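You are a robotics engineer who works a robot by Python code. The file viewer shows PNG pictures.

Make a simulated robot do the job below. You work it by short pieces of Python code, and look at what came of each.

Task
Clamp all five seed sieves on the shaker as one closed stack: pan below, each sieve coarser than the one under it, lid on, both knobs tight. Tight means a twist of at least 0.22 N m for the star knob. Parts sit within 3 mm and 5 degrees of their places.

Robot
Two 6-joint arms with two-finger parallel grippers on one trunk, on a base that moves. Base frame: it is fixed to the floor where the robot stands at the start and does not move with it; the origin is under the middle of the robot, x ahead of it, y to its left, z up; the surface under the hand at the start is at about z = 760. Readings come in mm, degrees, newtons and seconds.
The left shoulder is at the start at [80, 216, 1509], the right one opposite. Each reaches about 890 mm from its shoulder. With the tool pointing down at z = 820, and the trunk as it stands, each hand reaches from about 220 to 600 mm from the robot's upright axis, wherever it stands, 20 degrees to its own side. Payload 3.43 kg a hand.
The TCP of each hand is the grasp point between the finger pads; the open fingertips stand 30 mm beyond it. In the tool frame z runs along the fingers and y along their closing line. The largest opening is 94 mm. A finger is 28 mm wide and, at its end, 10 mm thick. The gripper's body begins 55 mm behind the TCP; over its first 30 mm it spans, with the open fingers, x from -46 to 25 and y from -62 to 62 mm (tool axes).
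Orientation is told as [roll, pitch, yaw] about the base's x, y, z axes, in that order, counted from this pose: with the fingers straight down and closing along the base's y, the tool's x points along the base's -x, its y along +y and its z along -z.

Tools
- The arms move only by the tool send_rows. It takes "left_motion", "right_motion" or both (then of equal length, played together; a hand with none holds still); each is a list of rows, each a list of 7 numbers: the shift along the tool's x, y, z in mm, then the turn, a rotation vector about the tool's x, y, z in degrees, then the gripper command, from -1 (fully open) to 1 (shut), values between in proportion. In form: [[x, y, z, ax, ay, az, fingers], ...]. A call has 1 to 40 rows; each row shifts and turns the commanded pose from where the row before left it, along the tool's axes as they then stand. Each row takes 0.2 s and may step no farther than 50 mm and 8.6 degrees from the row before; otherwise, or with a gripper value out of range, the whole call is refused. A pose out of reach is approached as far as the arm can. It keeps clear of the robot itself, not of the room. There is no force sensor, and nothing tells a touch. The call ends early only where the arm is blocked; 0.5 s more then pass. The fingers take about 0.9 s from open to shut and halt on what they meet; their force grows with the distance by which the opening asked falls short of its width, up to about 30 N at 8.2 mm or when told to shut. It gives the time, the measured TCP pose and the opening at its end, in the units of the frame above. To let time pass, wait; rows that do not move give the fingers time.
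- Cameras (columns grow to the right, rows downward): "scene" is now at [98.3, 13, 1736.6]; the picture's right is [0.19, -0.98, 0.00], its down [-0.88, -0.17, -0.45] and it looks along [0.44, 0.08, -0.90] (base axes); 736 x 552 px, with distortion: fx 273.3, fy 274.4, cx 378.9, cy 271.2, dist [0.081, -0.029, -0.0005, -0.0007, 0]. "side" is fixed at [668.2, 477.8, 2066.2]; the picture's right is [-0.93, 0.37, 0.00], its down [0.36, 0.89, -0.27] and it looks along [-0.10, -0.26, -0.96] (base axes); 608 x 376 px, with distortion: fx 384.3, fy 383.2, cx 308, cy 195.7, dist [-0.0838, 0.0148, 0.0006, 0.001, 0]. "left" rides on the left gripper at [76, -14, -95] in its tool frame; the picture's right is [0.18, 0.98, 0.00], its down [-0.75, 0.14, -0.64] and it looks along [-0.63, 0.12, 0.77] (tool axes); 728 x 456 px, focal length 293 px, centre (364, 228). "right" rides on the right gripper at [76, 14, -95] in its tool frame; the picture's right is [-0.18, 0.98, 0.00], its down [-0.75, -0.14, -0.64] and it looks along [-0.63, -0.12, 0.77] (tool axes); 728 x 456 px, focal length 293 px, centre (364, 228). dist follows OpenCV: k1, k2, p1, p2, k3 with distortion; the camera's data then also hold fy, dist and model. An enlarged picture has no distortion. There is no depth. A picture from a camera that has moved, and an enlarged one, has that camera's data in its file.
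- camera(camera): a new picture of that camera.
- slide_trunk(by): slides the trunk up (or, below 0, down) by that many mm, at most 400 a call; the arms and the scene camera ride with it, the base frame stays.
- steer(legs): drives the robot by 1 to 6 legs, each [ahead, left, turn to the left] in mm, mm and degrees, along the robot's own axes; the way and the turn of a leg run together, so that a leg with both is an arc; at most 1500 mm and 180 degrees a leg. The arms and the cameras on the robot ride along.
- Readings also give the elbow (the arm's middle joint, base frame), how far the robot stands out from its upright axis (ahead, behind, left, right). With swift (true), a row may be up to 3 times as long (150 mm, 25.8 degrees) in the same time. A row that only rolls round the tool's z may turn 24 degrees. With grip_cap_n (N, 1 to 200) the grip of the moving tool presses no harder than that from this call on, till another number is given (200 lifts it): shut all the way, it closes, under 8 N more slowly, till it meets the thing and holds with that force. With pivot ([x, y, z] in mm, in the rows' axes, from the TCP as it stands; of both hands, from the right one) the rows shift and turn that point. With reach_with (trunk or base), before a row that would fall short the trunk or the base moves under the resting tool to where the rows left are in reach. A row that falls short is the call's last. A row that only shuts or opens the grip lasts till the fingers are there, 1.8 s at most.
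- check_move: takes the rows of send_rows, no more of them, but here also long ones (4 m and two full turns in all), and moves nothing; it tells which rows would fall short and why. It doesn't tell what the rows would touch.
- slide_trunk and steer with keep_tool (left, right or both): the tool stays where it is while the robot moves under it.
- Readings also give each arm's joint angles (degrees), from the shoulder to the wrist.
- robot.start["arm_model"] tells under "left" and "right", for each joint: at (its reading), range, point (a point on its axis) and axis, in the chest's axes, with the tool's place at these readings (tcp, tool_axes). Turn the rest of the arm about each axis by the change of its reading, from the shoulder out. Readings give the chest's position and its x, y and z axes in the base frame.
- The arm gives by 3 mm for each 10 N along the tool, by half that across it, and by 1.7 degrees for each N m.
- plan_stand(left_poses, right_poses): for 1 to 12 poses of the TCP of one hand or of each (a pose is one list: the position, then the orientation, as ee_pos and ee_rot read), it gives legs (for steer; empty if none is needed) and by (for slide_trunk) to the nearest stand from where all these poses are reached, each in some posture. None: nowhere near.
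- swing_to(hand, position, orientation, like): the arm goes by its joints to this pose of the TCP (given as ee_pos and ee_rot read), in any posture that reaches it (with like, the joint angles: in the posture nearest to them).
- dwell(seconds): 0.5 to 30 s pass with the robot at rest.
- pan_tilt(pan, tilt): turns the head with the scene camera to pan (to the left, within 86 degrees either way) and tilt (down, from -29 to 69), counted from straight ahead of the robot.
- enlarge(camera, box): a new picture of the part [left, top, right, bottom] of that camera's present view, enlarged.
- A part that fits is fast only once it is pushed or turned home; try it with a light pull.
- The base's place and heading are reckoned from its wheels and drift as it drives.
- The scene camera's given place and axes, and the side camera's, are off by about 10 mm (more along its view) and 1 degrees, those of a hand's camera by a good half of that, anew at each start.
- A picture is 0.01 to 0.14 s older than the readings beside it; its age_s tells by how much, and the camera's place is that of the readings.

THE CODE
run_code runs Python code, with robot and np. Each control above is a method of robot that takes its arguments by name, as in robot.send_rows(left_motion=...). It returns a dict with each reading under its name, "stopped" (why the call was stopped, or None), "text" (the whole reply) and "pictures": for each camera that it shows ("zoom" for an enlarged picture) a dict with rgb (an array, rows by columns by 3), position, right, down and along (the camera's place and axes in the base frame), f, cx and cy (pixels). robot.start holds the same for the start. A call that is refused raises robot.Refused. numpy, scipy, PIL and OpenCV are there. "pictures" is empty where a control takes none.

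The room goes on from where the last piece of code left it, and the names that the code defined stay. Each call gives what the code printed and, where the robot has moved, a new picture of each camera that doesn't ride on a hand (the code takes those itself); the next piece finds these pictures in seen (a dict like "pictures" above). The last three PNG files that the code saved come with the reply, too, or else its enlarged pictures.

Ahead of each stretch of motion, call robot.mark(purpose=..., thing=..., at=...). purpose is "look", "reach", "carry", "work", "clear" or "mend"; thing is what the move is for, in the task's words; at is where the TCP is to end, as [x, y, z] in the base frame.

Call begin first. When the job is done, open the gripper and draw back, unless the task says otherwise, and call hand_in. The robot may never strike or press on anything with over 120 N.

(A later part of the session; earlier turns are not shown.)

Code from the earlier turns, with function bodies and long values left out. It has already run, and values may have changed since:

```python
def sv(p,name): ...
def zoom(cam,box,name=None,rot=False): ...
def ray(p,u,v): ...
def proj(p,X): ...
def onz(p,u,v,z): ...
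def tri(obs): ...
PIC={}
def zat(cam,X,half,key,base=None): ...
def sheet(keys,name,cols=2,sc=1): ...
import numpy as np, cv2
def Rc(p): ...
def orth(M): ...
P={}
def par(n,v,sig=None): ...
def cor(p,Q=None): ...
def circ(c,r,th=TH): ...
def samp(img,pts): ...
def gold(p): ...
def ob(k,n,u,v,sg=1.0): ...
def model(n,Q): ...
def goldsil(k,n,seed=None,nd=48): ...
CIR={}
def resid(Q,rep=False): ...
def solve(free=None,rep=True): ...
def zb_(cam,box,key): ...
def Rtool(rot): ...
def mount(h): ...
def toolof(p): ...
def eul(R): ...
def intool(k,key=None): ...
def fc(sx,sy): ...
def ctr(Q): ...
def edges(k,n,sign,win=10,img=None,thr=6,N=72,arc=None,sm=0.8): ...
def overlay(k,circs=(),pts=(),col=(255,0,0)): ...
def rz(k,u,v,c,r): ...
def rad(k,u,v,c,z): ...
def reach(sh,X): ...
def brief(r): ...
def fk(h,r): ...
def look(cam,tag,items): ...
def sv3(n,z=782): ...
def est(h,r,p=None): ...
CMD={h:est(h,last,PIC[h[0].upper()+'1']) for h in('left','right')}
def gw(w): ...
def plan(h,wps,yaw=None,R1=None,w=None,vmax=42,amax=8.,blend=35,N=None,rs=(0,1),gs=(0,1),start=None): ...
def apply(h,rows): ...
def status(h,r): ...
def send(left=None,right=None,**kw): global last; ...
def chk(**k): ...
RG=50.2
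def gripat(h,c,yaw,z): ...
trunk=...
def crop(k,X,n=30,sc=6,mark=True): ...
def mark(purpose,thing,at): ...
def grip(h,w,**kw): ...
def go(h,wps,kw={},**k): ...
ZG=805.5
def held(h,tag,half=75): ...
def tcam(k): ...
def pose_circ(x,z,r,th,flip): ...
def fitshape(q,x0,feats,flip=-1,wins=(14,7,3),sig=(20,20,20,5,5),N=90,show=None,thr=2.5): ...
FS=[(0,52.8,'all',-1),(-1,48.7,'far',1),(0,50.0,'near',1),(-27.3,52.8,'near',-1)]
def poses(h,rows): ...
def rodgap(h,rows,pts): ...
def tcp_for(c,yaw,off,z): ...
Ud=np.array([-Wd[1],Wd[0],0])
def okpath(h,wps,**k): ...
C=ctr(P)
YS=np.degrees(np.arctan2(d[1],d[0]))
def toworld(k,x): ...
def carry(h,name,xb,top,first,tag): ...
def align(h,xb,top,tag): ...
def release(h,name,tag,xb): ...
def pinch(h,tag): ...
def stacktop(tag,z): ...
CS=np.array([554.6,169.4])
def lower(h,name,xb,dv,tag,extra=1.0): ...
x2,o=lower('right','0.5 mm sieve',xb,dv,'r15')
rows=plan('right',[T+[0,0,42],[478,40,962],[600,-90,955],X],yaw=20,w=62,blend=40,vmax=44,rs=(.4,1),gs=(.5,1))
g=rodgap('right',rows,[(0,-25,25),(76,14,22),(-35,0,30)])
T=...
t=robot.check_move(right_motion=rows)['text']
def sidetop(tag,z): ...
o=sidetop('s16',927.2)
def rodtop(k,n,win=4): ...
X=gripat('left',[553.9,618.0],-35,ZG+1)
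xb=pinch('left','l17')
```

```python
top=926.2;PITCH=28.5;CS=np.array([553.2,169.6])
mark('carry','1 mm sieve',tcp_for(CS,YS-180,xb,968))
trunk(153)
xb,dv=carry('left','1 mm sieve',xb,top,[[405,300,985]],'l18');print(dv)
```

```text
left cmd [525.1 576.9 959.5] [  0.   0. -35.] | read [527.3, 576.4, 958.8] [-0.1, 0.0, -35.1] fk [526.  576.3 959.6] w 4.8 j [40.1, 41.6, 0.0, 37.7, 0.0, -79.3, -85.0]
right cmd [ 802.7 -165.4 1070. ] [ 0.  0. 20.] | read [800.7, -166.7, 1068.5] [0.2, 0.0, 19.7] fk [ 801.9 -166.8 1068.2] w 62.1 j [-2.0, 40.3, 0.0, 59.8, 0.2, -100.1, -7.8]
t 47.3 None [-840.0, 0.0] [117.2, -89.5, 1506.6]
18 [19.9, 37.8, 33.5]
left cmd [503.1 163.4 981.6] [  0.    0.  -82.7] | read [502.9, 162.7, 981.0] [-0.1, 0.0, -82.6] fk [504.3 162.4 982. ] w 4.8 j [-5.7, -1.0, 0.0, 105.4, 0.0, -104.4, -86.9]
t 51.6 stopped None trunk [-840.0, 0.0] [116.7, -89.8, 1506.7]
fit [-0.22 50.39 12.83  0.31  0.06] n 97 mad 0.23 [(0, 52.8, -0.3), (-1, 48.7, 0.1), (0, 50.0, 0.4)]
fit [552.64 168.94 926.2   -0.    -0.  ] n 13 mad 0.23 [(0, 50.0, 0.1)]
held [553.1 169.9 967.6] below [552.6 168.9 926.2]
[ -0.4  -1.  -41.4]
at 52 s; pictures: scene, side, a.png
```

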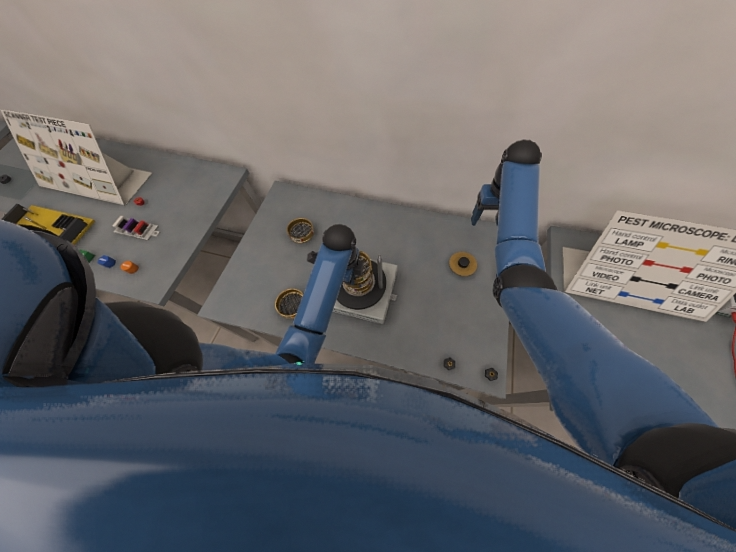

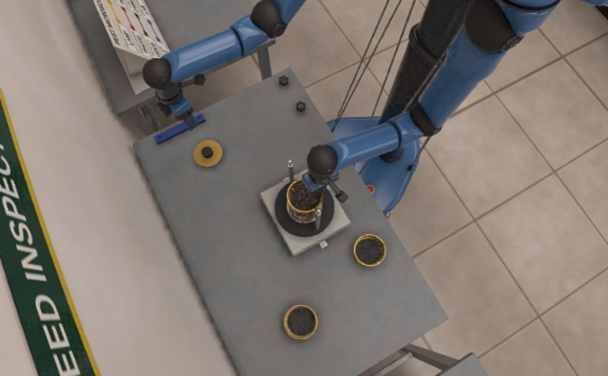

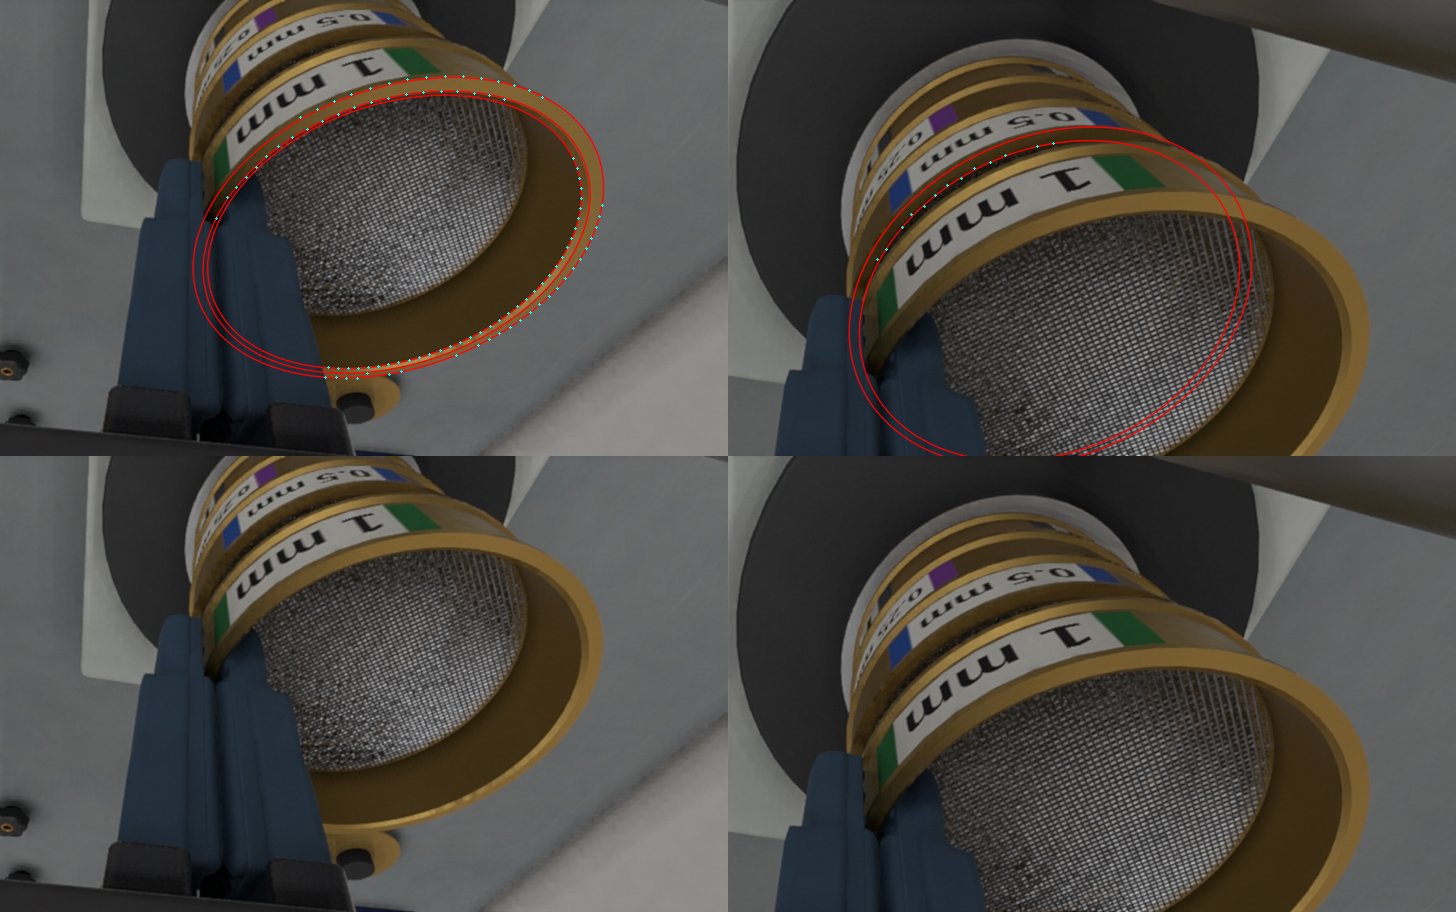

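```python
def axis_in(k):
    xr,o=fitshape(cor(PIC[k]),np.r_[C,P['ring'][0],0,0],[(0,58.05,'near',-1)],flip=1,wins=(6,3),sig=(3,3,.1,.05,.05),thr=5);return xr[:2]
print('axis in this shot',axis_in('l18_low'))
T=CMD['left'][1].copy();X=T+[2.9,0.2,-13.6];mark('carry','1 mm sieve',X)
go('left',[T+[0,-0.3,-10.3],T+[2.9,0.2,-12],X],vmax=3.5,blend=1)
look('left','l19',dict(big=(CMD['left'][1]+CMD['left'][0]@[0,RG,32],70),low=(np.r_[CS,top]+30*Ud,55)))
x2,o=fitshape(tcam('l19_big'),xb,FS[:3],wins=(9,5,3));print('held',toworld('l19',x2),'axis',axis_in('l19_low'))
sheet([o,'l19_low'],'a.png')
```

```text
fit [554.26 168.98 840.8    0.    -0.  ] n 13 mad 0.07 [(0, 58.05, -0.0)]
axis in this shot [554.3 169. ]
left cmd [506.  163.6 968. ] [  0.    0.  -82.7] | read [506.1, 162.2, 968.3] [-0.1, 0.0, -82.6] fk [506.  163.6 967.5] w 4.8 j [-5.6, -0.8, 0.0, 102.7, 0.0, -102.0, -86.9]
t 53.3 stopped None trunk [-840.0, 0.0] [116.0, -89.4, 1505.9]
fit [-0.11 50.04 12.44  0.36  0.21] n 101 mad 0.24 [(0, 52.8, -0.3), (-1, 48.7, 0.2), (0, 50.0, 0.7)]
fit [555.15 167.58 840.8    0.     0.  ] n 14 mad 0.08 [(0, 58.05, 0.0)]
held [556.5 169.1 954.6] axis [555.2 167.6]
at 53 s; pictures: scene, side, a.png
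```

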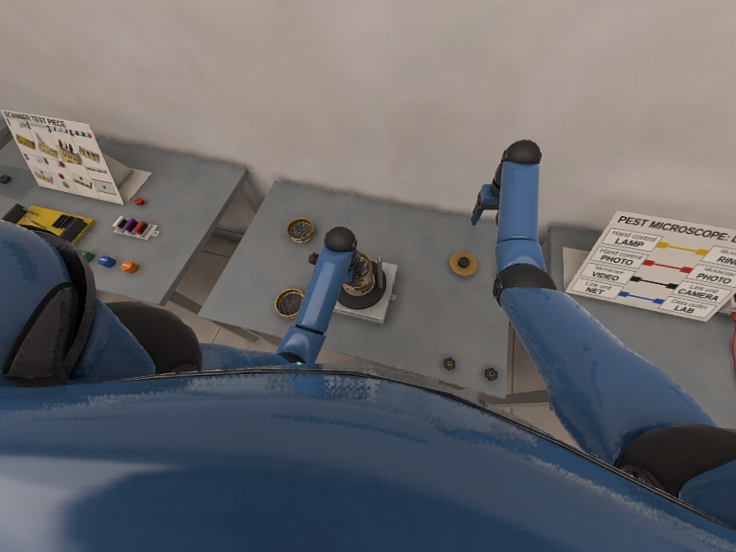

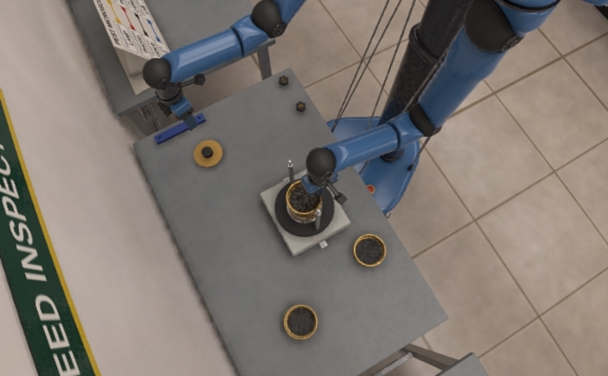

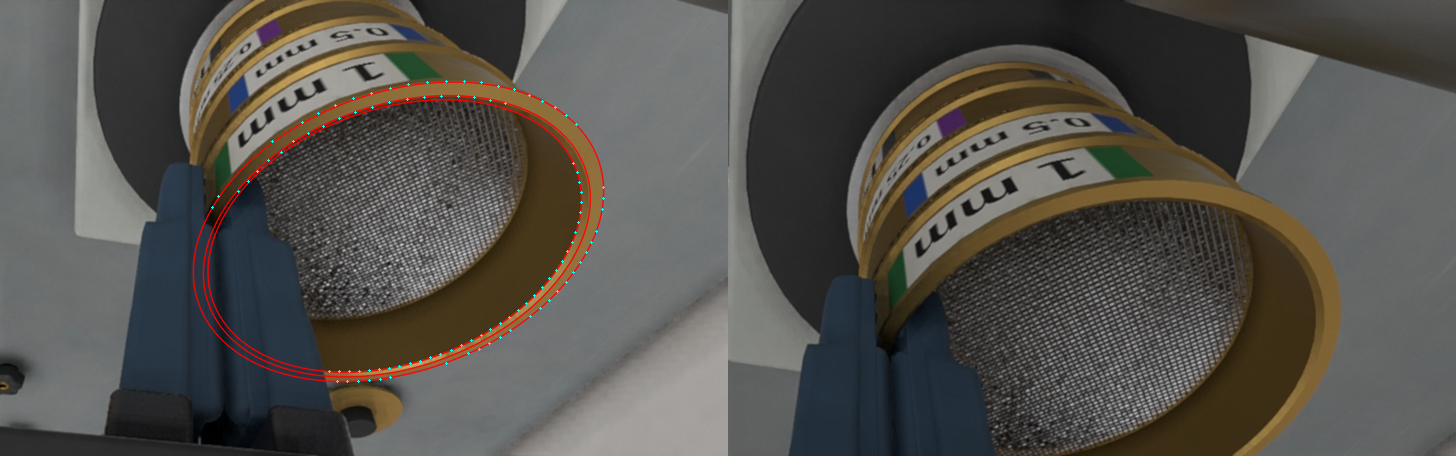

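```python
release('left','1 mm sieve','l20',x2)
T=CMD['left'][1];YL=YS-180;X=gripat('left',P['s2'],YL,ZG+1)
rows=plan('left',[T+[0,0,52],[425,275,985],X+[6,-8,85],X],yaw=YL,blend=40,vmax=42)
g=rodgap('left',rows,[(0,25,25),(76,-14,22),(-35,0,30)]);print(len(rows),g)
for R,T in poses('left',rows): print(T)
t=robot.check_move(left_motion=rows)['text'];print(t)
if 'short' not in t and min(g)>15:
    mark('reach','2 mm sieve',X);send(left=rows);xb=pinch('left','l21');xs=stacktop('c21',954.6);print(axis_in('c21_shk'))
    look('side','s21',dict(shk=([556,170,930],60)))
    xs,o=fitshape(cor(PIC['s21_shk']),np.r_[CS,954.6,0,0],[(0,52.8,'all',-1),(0,49.3,'all',1)],flip=1,wins=(7,3),sig=(5,5,.02,.1,.1));sv({'rgb':o},'a.png')
```

```text
left cmd [506.  163.6 968. ] [  0.    0.  -82.7] | read [506.2, 162.7, 968.6] [-0.1, 0.0, -82.6] fk [507.1 163.7 968.6] w 22.2 j [-5.6, -0.7, 0.0, 102.8, 0.0, -102.1, -86.9]
t 54.3 stopped None trunk [-840.0, 0.0] [116.2, -89.4, 1505.9]
fit [-0.13 49.56 13.98  0.3   0.18] n 89 mad 0.20 [(0, 52.8, -0.5), (-1, 48.7, 0.1), (0, 50.0, 0.3)]
released [556.2 168.5 954.7]
14 [31.2, 34.9, 31.3]
[506.  163.6 972.9]
[505.7 163.9 987.4]
[ 499.5  172.5 1008.4]
[ 480.2  199.1 1008.9]
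[457.  230.9 998.9]
[434.2 262.5 987.2]
[413.6 291.4 967.3]
[395.7 317.2 941.4]
[378.  342.7 914.9]
[364.2 362.3 882.5]
[359.2 369.4 849.9]
[357.5 371.6 825.8]
[356.5 373.  811.3]
[356.1 373.4 806.5]
every row is in reach
left cmd [356.1 373.4 806.5] [  0.    0.  -82.7] | read [357.1, 373.4, 806.8] [-0.1, -0.1, -82.5] fk [356.2 373.3 806.9] w 22.2 j [39.9, -3.1, 0.0, 75.7, 0.0, -72.7, -132.4]
t 57.5 stopped None trunk [-840.0, 0.0] [116.1, -89.2, 1505.9]
fit [-1.05 49.33 12.62  0.29  0.1 ] n 144 mad 0.28 [(0, 52.8, -0.2), (-1, 48.7, 0.1), (0, 50.0, 0.3), (-27.3, 52.8, 0.8)]
on table [405.8 378.6 792.7]
left cmd [356.1 373.4 806.5] [  0.    0.  -82.7] | read [357.4, 373.3, 807.3] [-0.1, 0.0, -82.5] fk [356.7 373.1 807.3] w 5.1 j [39.8, -3.1, 0.0, 75.8, 0.0, -72.8, -132.4]
t 58.2 stopped None trunk [-840.0, 0.0] [116.0, -89.3, 1505.8]
fit [-0.99 50.46 13.4   0.28 -0.04] n 134 mad 0.21 [(0, 52.8, -0.2), (-1, 48.7, 0.1), (0, 50.0, 0.5), (-27.3, 52.8, 0.2)]
fit [556.55 170.07 956.1   -0.15   0.41] n 144 mad 0.21 [(0, 52.8, -0.0), (-1, 48.7, -0.1), (0, 50.0, 0.4)]
fit [556.77 169.58 840.8    0.    -0.  ] n 30 mad 0.05 [(0, 58.05, 0.0)]
[556.8 169.6]
fit [556.55 172.02 954.6   -1.11   0.02] n 180 mad 0.23 [(0, 52.8, 0.0), (0, 49.3, -0.3)]
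at 58 s; pictures: scene, side, b.png, c.png, a.png
```

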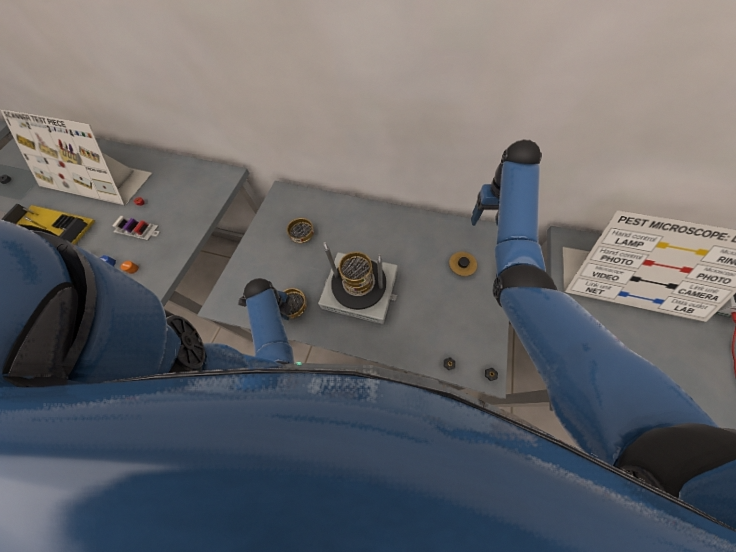

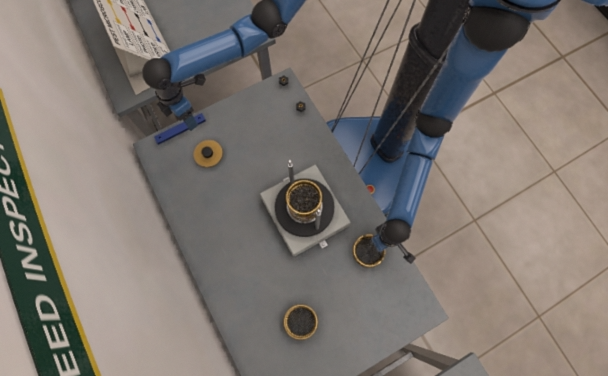

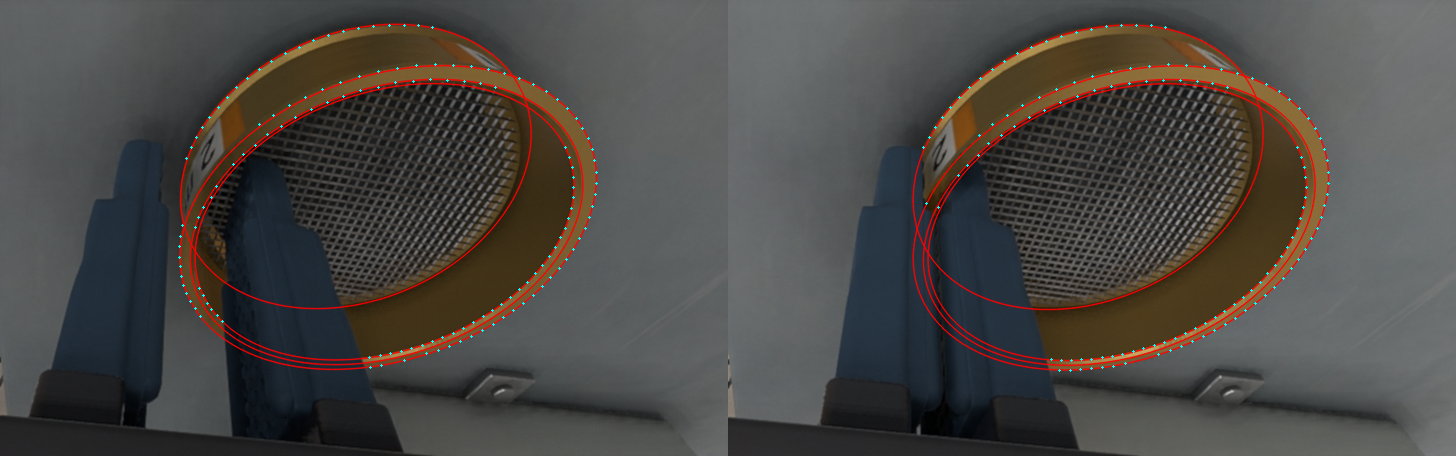

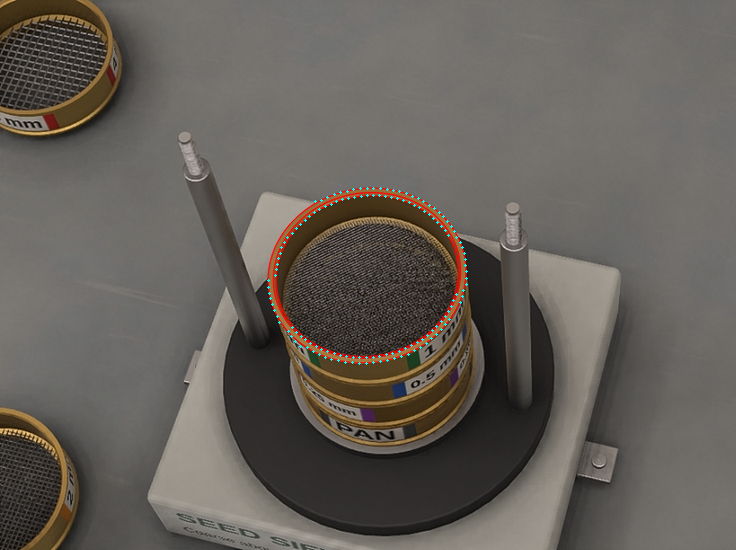

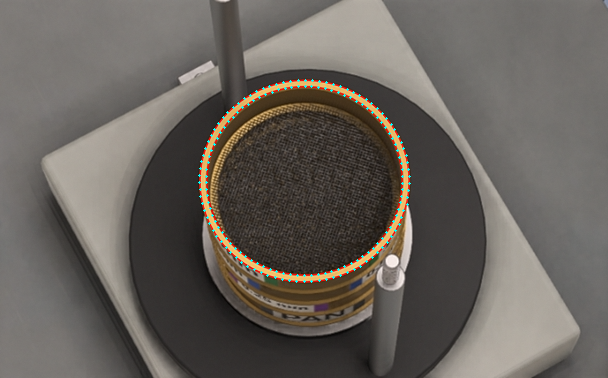

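```python
top=954.7;CS=np.array([555.3,168.8])
T=CMD['left'][1]
xb,dv=carry('left','2 mm sieve',xb,top,[[T[0]+3,T[1]-5,930],[400,270,1005]],'l22');print(dv,axis_in('l22_low'))
```

```text
15 [19.6, 35.8, 31.8]
left cmd [ 505.1  163.3 1010.6] [  0.    0.  -82.7] | read [504.9, 162.3, 1009.3] [-0.2, -0.1, -82.6] fk [ 505.   163.2 1010.4] w 5.0 j [-5.6, 0.1, 0.0, 109.5, 0.1, -109.7, -86.9]
t 62.0 stopped None trunk [-840.0, 0.0] [116.0, -89.3, 1505.9]
fit [-0.88 50.15 13.33  0.36  0.11] n 97 mad 0.20 [(0, 52.8, -0.3), (-1, 48.7, 0.1), (0, 50.0, 0.4)]
fit [555.96 169.86 954.68  -0.     0.  ] n 16 mad 0.24 [(0, 50.0, 0.0)]
held [554.5 168.8 996.5] below [556.  169.9 954.7]
fit [554.87 168.37 840.8    0.    -0.  ] n 10 mad 0.05 [(0, 58.05, -0.0)]
[  1.5   1.  -41.8] [554.9 168.4]
at 62 s; pictures: scene, side, a.png
```

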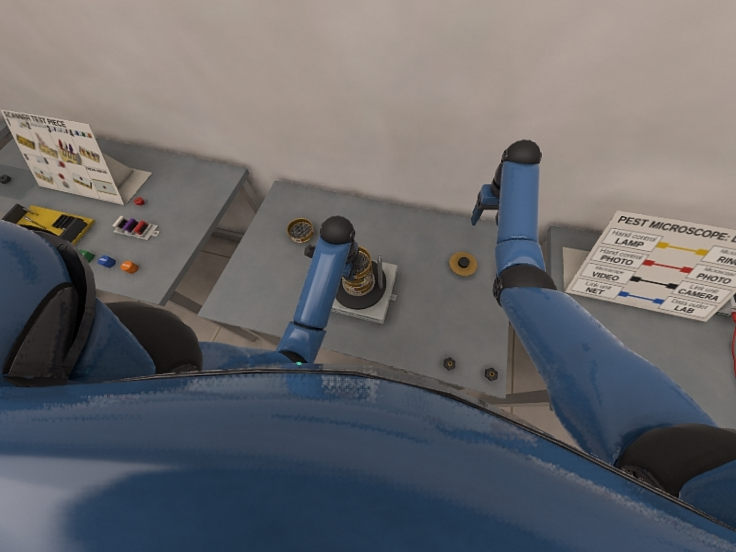

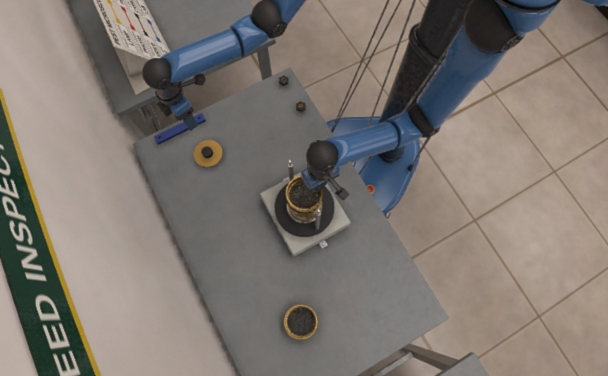

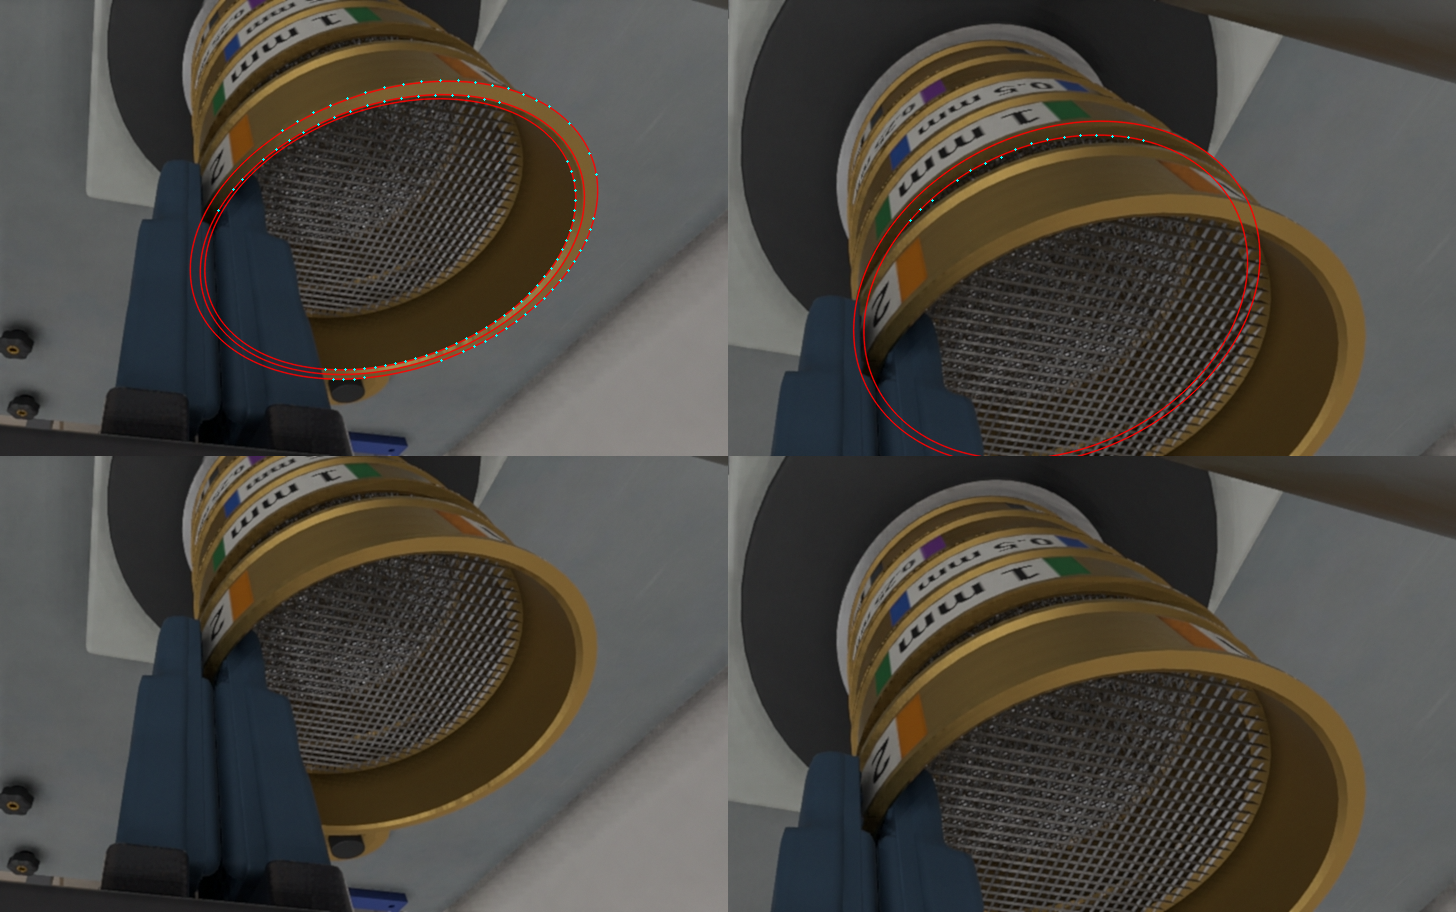

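```python
x2,o=lower('left','2 mm sieve',xb,np.array([1.0,0.2,dv[2]]),'l23',extra=0.8)
look('left','l23',dict(low=(np.r_[CS,top]+30*Ud,55)));print('axis',axis_in('l23_low'))
sheet([o,'l23_low'],'a.png')
```

```text
left cmd [505.9 163.5 996.5] [  0.    0.  -82.7] | read [506.3, 162.3, 996.6] [-0.2, -0.1, -82.6] fk [505.5 163.2 996.4] w 5.0 j [-5.6, -0.3, 0.0, 107.4, 0.1, -107.2, -86.9]
t 63.3 stopped None trunk [-840.0, 0.0] [116.3, -89.3, 1505.8]
fit [-0.94 50.44 13.54  0.37 -0.02] n 99 mad 0.22 [(0, 52.8, -0.3), (-1, 48.7, 0.2), (0, 50.0, 0.5)]
held [554.5 168.3 982.1]
fit [553.87 167.76 840.8    0.    -0.  ] n 11 mad 0.03 [(0, 58.05, -0.0)]
axis [553.9 167.8]
at 63 s; pictures: scene, side, a.png
```

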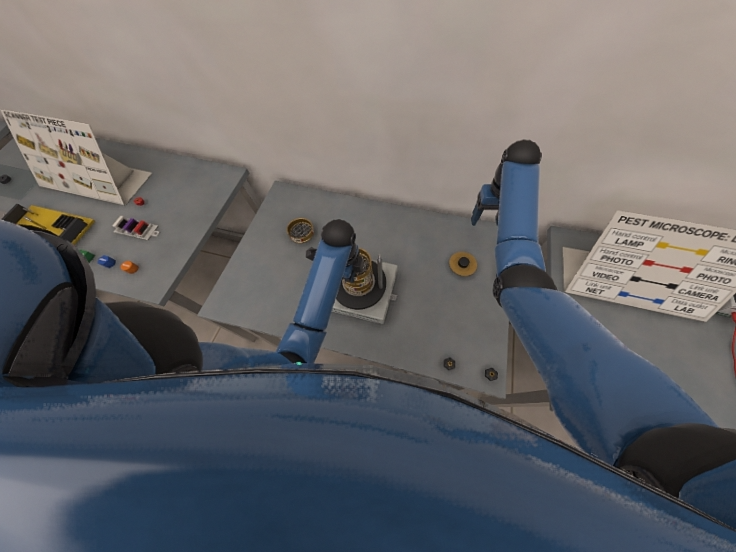

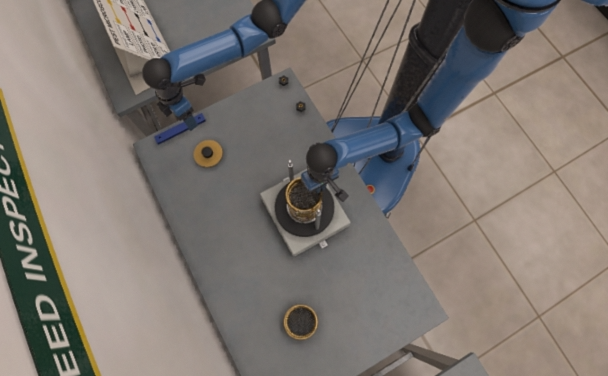

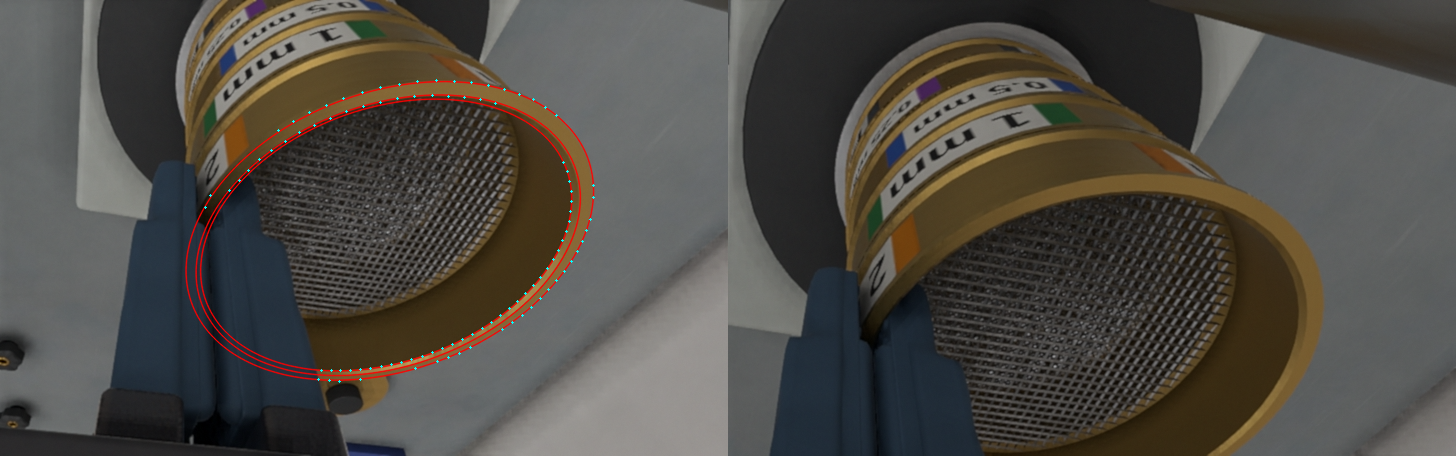

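```python
release('left','2 mm sieve','l24',x2)
T=CMD['left'][1];X=gripat('left',P['s4']+[0,-1],-56,ZG+1)
rows=plan('left',[T+[0,0,40],[478,300,1036],X+[0,0,232]],yaw=-56,blend=70,vmax=44,rs=(.35,1))
g=rodgap('left',rows,[(0,0,30),(76,-14,22)]);print(len(rows),g)
for R,T in poses('left',rows): print(T)
t=robot.check_move(left_motion=rows)['text'];print(t)
if 'short' not in t and min(g)>15:
    mark('reach','4 mm sieve',X);send(left=rows)
    xs=stacktop('c24',982.8);print(axis_in('c24_shk'))
    look('left','l25',dict(big=(sv3('s4'),66)))
    x,o=fitshape(cor(PIC['l25_big']),np.r_[P['s4'],793.5,0,0],FS,flip=1,wins=(8,3),sig=(5,5,.3,.2,.2))
    look('right','r25',dict(lid=(sv3('lid',775),66),bar=((P['h1']+P['h2'])/2,90)))
    sheet([o,overlay('r25_lid',model('lid',P)+[CIR['lk'](P)]),overlay('r25_bar',[(P['h1'],5),(P['h2'],5)])],'a.png')
```

```text
left cmd [505.9 163.5 996.5] [  0.    0.  -82.7] | read [504.7, 164.2, 996.6] [-0.2, -0.1, -82.6] fk [505.8 163.2 997.7] w 22.0 j [-5.6, -0.2, 0.0, 107.5, 0.1, -107.4, -86.9]
t 64.1 stopped None trunk [-840.0, 0.0] [116.1, -89.4, 1505.9]
fit [-0.83 49.91 14.94  0.08  0.2 ] n 99 mad 0.20 [(0, 52.8, -0.3), (-1, 48.7, 0.1), (0, 50.0, 0.4)]
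released [554.2 168.6 982.3]
14 [19.3, 35.0]
[ 505.9  163.6 1001.4]
[ 505.1  167.5 1015.4]
[ 501.3  186.4 1029.9]
[ 494.5  219.5 1036. ]
[ 489.1  260.2 1036.2]
[ 496.   300.8 1036.3]
[ 516.9  336.3 1036.5]
[ 545.8  365.8 1036.9]
[ 575.5  394.6 1037.3]
[ 605.1  423.3 1037.7]
[ 629.8  447.3 1038.1]
[ 647.5  464.5 1038.3]
[ 658.1  474.8 1038.5]
[ 661.7  478.2 1038.5]
every row is in reach
left cmd [ 661.7  478.2 1038.5] [  0.   0. -56.] | read [661.9, 478.4, 1037.9] [0.2, 0.0, -55.9] fk [ 660.9  478.7 1038.1] w 22.0 j [24.2, 47.4, 0.0, 41.2, 0.1, -88.5, -90.1]
t 67.6 stopped None trunk [-840.0, 0.0] [116.1, -89.3, 1505.9]
fit [555.97 169.21 983.83  -0.     0.53] n 147 mad 0.15 [(0, 52.8, -0.0), (-1, 48.7, -0.1), (0, 50.0, 0.3)]
fit [556.85 169.5  840.8    0.     0.  ] n 30 mad 0.05 [(0, 58.05, -0.0)]
[556.8 169.5]
fit [704.39 506.55 794.89  -0.01   0.2 ] n 141 mad 0.09 [(0, 52.8, -0.0), (-1, 48.7, 0.0), (0, 50.0, 1.1)]
at 68 s; pictures: scene, side, c.png, a.png
```

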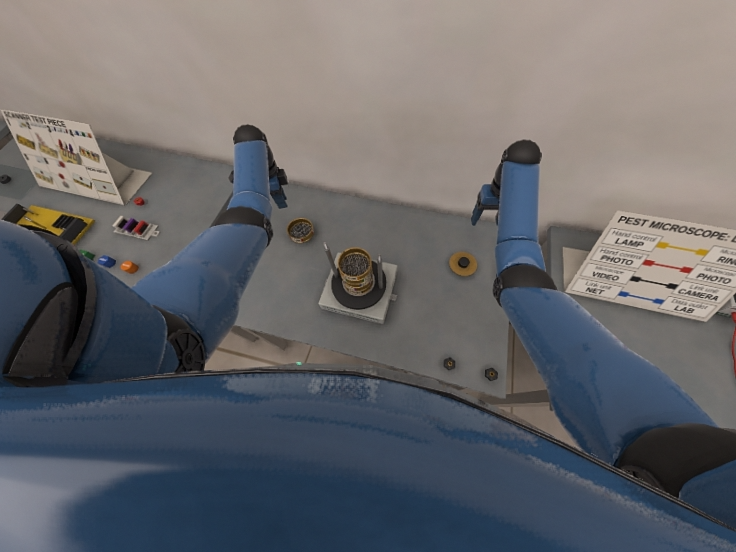

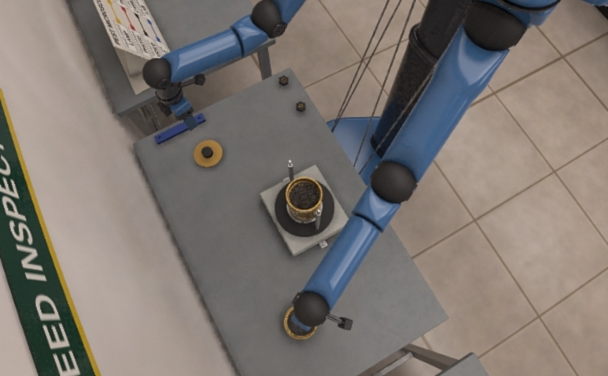

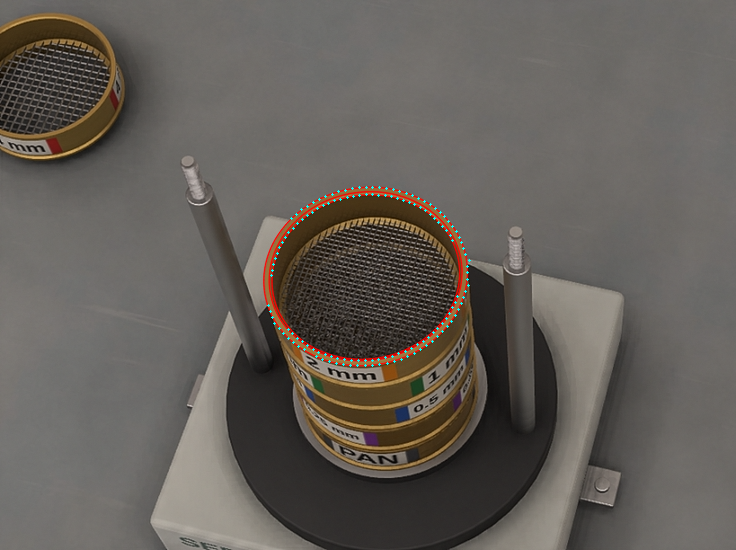

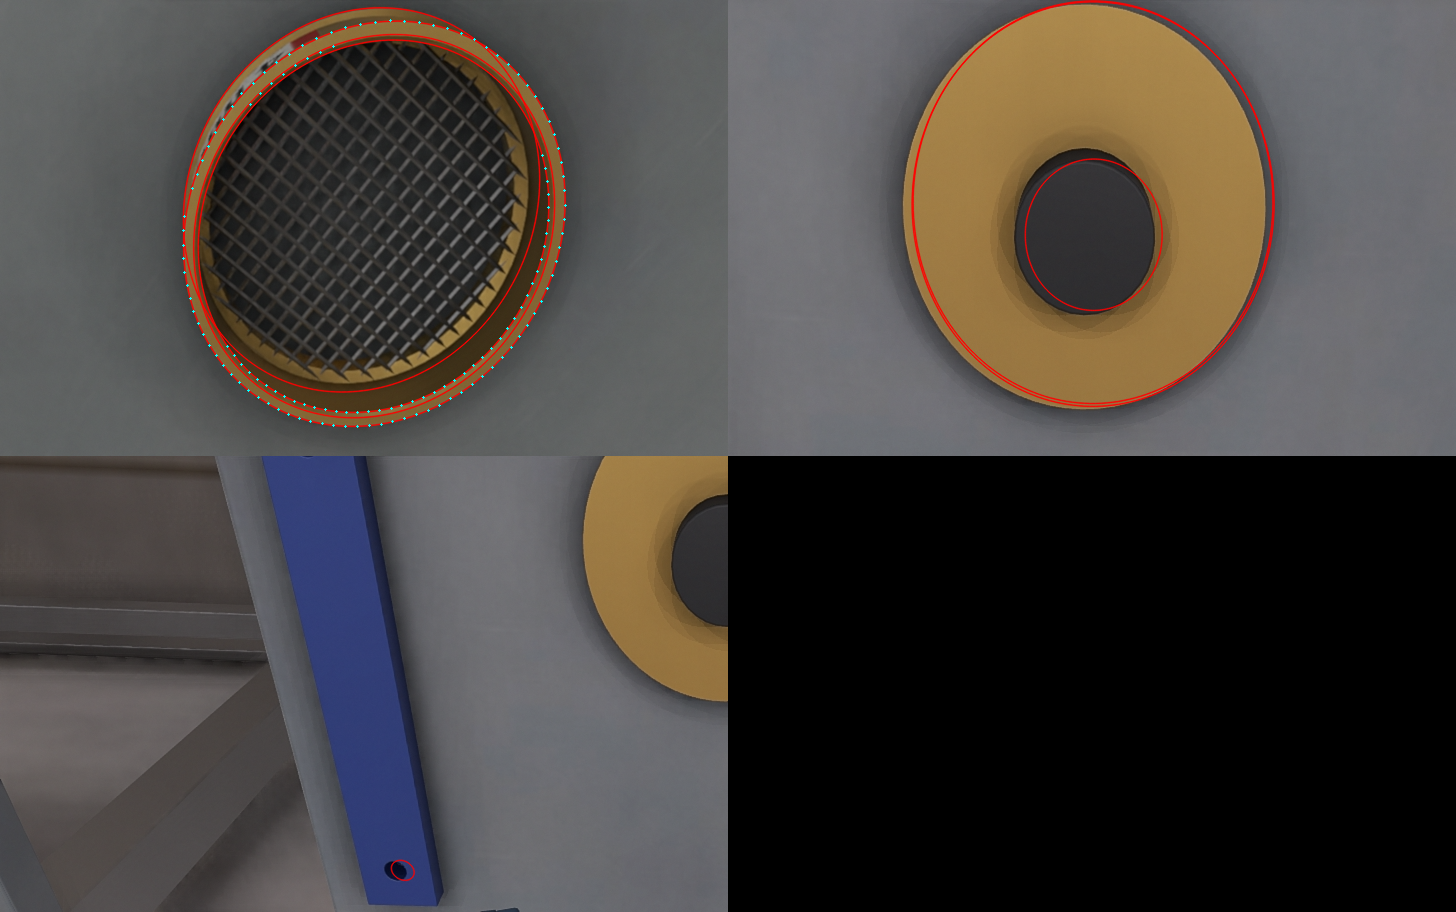

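```python
trunk(-214)
look('left','l26',dict(big=(sv3('s4'),70)))
x,o=fitshape(cor(PIC['l26_big']),np.r_[P['s4'],793.5,0,0],FS,flip=1,wins=(12,6,3),sig=(5,5,3,.5,.5));c4=x.copy()
look('right','r26',dict(lid=(sv3('lid',775),66),bar=(P['h1'],60)))
def fitlid(q,x0,flip,sig=(9,9,9,1,1),wins=(14,7,3)):
    "x: centre of the disc's top face"
    qq=dict(q);g=gold(q);qq['rgb']=np.repeat(np.clip(128+g*200,0,255)[...,None],3,2).astype(np.uint8)
    qq['rgb'][(q['rgb'][...,2].astype(int)-q['rgb'][...,0])>18]=(0,0,200)
    x,o=fitshape(qq,x0,[(0,52.75,'far',-1),(-2.9,52.75,'near',-1),(17.1,19.6,'far',1),(0,19.8,'near',1)],flip=flip,wins=wins,sig=sig)
    m=(o!=qq['rgb']).any(2);out=q['rgb'].copy();out[m]=o[m];return x,out
xl,o2=fitlid(cor(PIC['r26_lid']),np.r_[P['lid'],769,0,0],1)
sheet([o,o2,overlay('r26_bar',[(P['h1'],5)]),'r26'],'a.png')
```

```text
left cmd [661.7 478.2 824.5] [  0.   0. -56.] | read [662.0, 478.3, 824.7] [0.0, -0.1, -55.9] fk [661.8 476.7 825.1] w 22.0 j [24.1, 47.6, 0.0, 40.1, 0.1, -87.6, -90.1]
right cmd [ 802.7 -165.4  856. ] [ 0.  0. 20.] | read [801.1, -167.2, 854.8] [0.2, -0.1, 19.7] fk [ 801.7 -167.4  855.2] w 62.1 j [-2.0, 40.3, 0.0, 59.2, 0.2, -99.4, -7.8]
t 70.8 None [-626.0, 214.0] [116.2, -90.4, 1296.5]
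fit [704.01 506.27 793.65  -0.07   0.26] n 144 mad 0.26 [(0, 52.8, -0.2), (-1, 48.7, 0.1), (0, 50.0, 0.3), (-27.3, 52.8, 0.4)]
fit [ 802.8  -167.82  767.9    -0.13   -0.04] n 119 mad 0.40 [(0, 52.75, -0.1), (-2.9, 52.75, -0.4), (17.1, 19.6, 0.3), (0, 19.8, 0.8)]
at 71 s; pictures: scene, side, a.png
```

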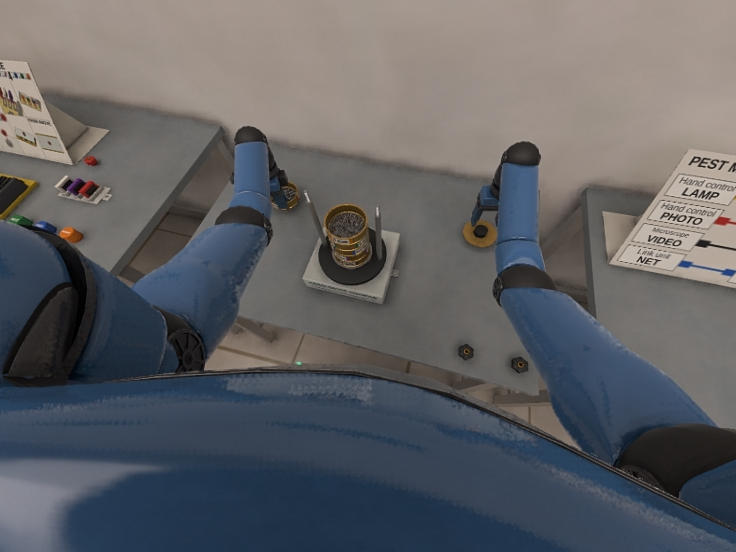

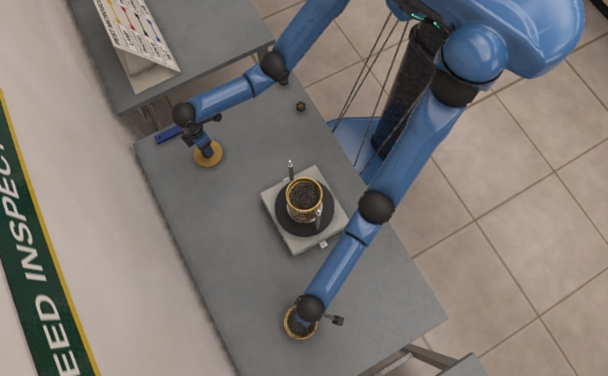

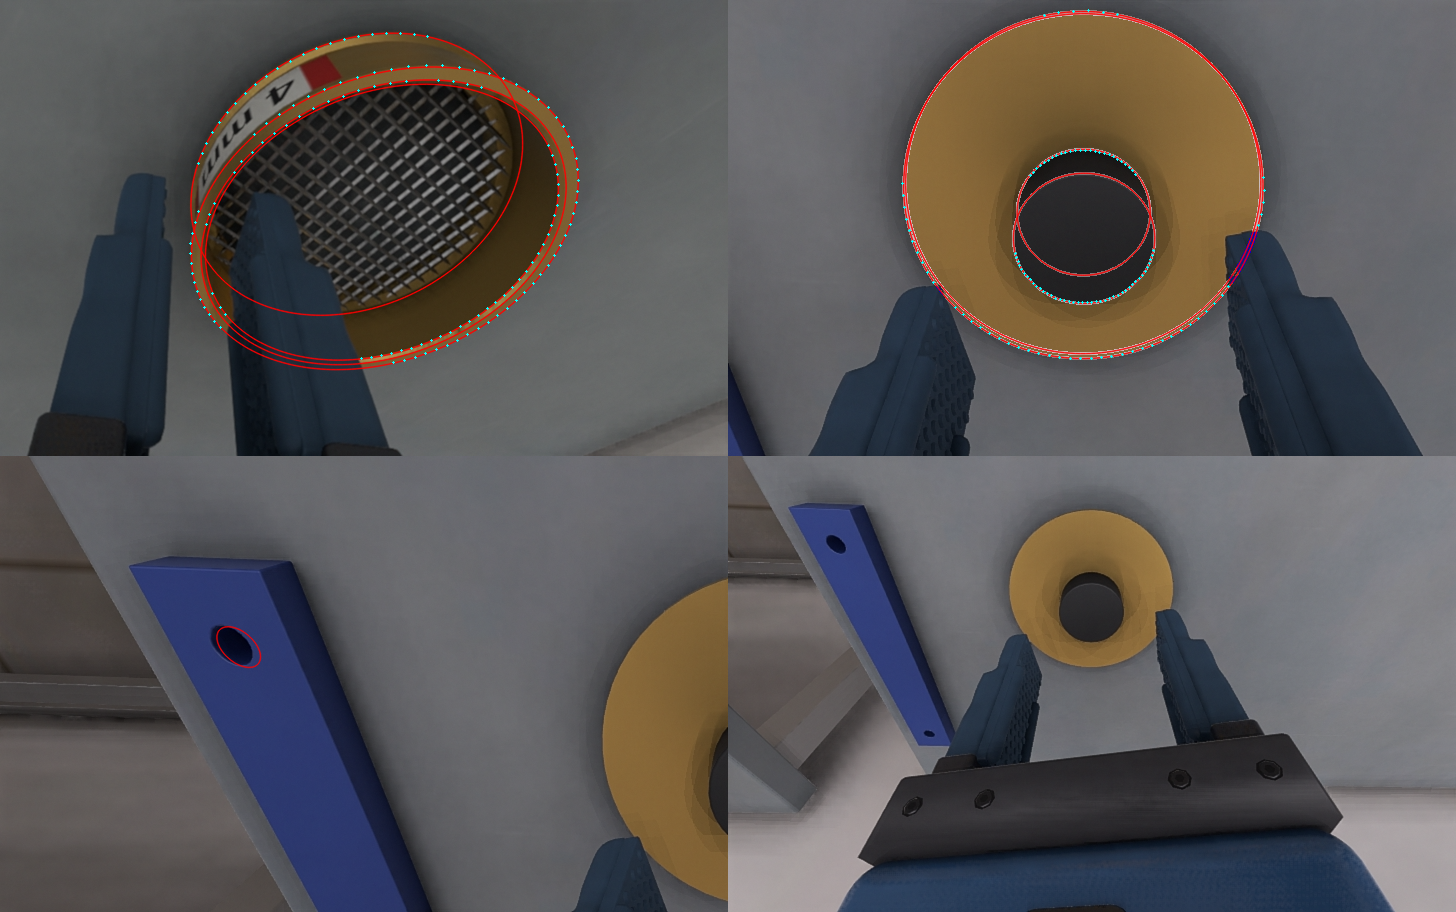

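```python
Tl=toolof(PIC['l26'])[1];Tr=toolof(PIC['r26'])[1];print(Tl,Tr)
Xl=CMD['left'][1]+gripat('left',c4,-56,c4[2]+13)-Tl
Xr=CMD['right'][1]+np.r_[xl[:2],xl[2]+32.5]-Tr
rr=plan('right',[Xr],w=56,vmax=18);ll=plan('left',[Xl],N=len(rr))
print(robot.check_move(left_motion=ll,right_motion=rr)['text'],Xl,Xr)
mark('reach','4 mm sieve and lid',Xl)
send(left=ll+[[0]*6+[1]],right=rr+[[0]*6+[1]])
look('left','l27',dict(big=(CMD['left'][1]+CMD['left'][0]@[0,RG,25],66)))
xb,o=fitshape(tcam('l27_big'),[0,RG,13,0,0],FS)
look('right','r27',dict(lid=(CMD['right'][1]+[0,0,-32],66)))
xlid,o2=fitlid(tcam('r27_lid'),[0,0,32.5,0,0],-1)
sheet([o,o2],'a.png')
```

```text
[661.1 478.1 823.8] [ 800.8 -166.8  853.8]
every row is in reach [663.  478.3 807.3] [ 804.7 -166.4  802.6]
left cmd [663.  478.3 807.3] [  0.   0. -56.] | read [661.8, 477.3, 807.2] [0.1, -0.1, -55.8] fk [662.3 476.9 807.4] w 5.3 j [24.1, 49.0, 0.0, 34.2, 0.1, -83.1, -90.0]
right cmd [ 804.7 -166.4  802.6] [ 0.  0. 20.] | read [803.0, -168.5, 801.3] [0.2, 0.1, 19.9] fk [ 804.  -169.   801.6] w 38.9 j [-1.8, 41.4, 0.0, 47.6, 0.2, -89.1, -8.0]
t 73.3 stopped None trunk [-626.0, 214.0] [116.6, -90.3, 1296.4]
fit [ 0.1  50.51 13.12  0.28 -0.04] n 127 mad 0.30 [(0, 52.8, -0.3), (-1, 48.7, 0.1), (0, 50.0, 0.6), (-27.3, 52.8, -0.0)]
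fit [ 0.65 -0.51 32.19 -0.04 -0.14] n 110 mad 0.49 [(0, 52.75, -0.3), (-2.9, 52.75, -0.1), (17.1, 19.6, 0.5), (0, 19.8, 0.8)]
at 73 s; pictures: scene, side, a.png
```

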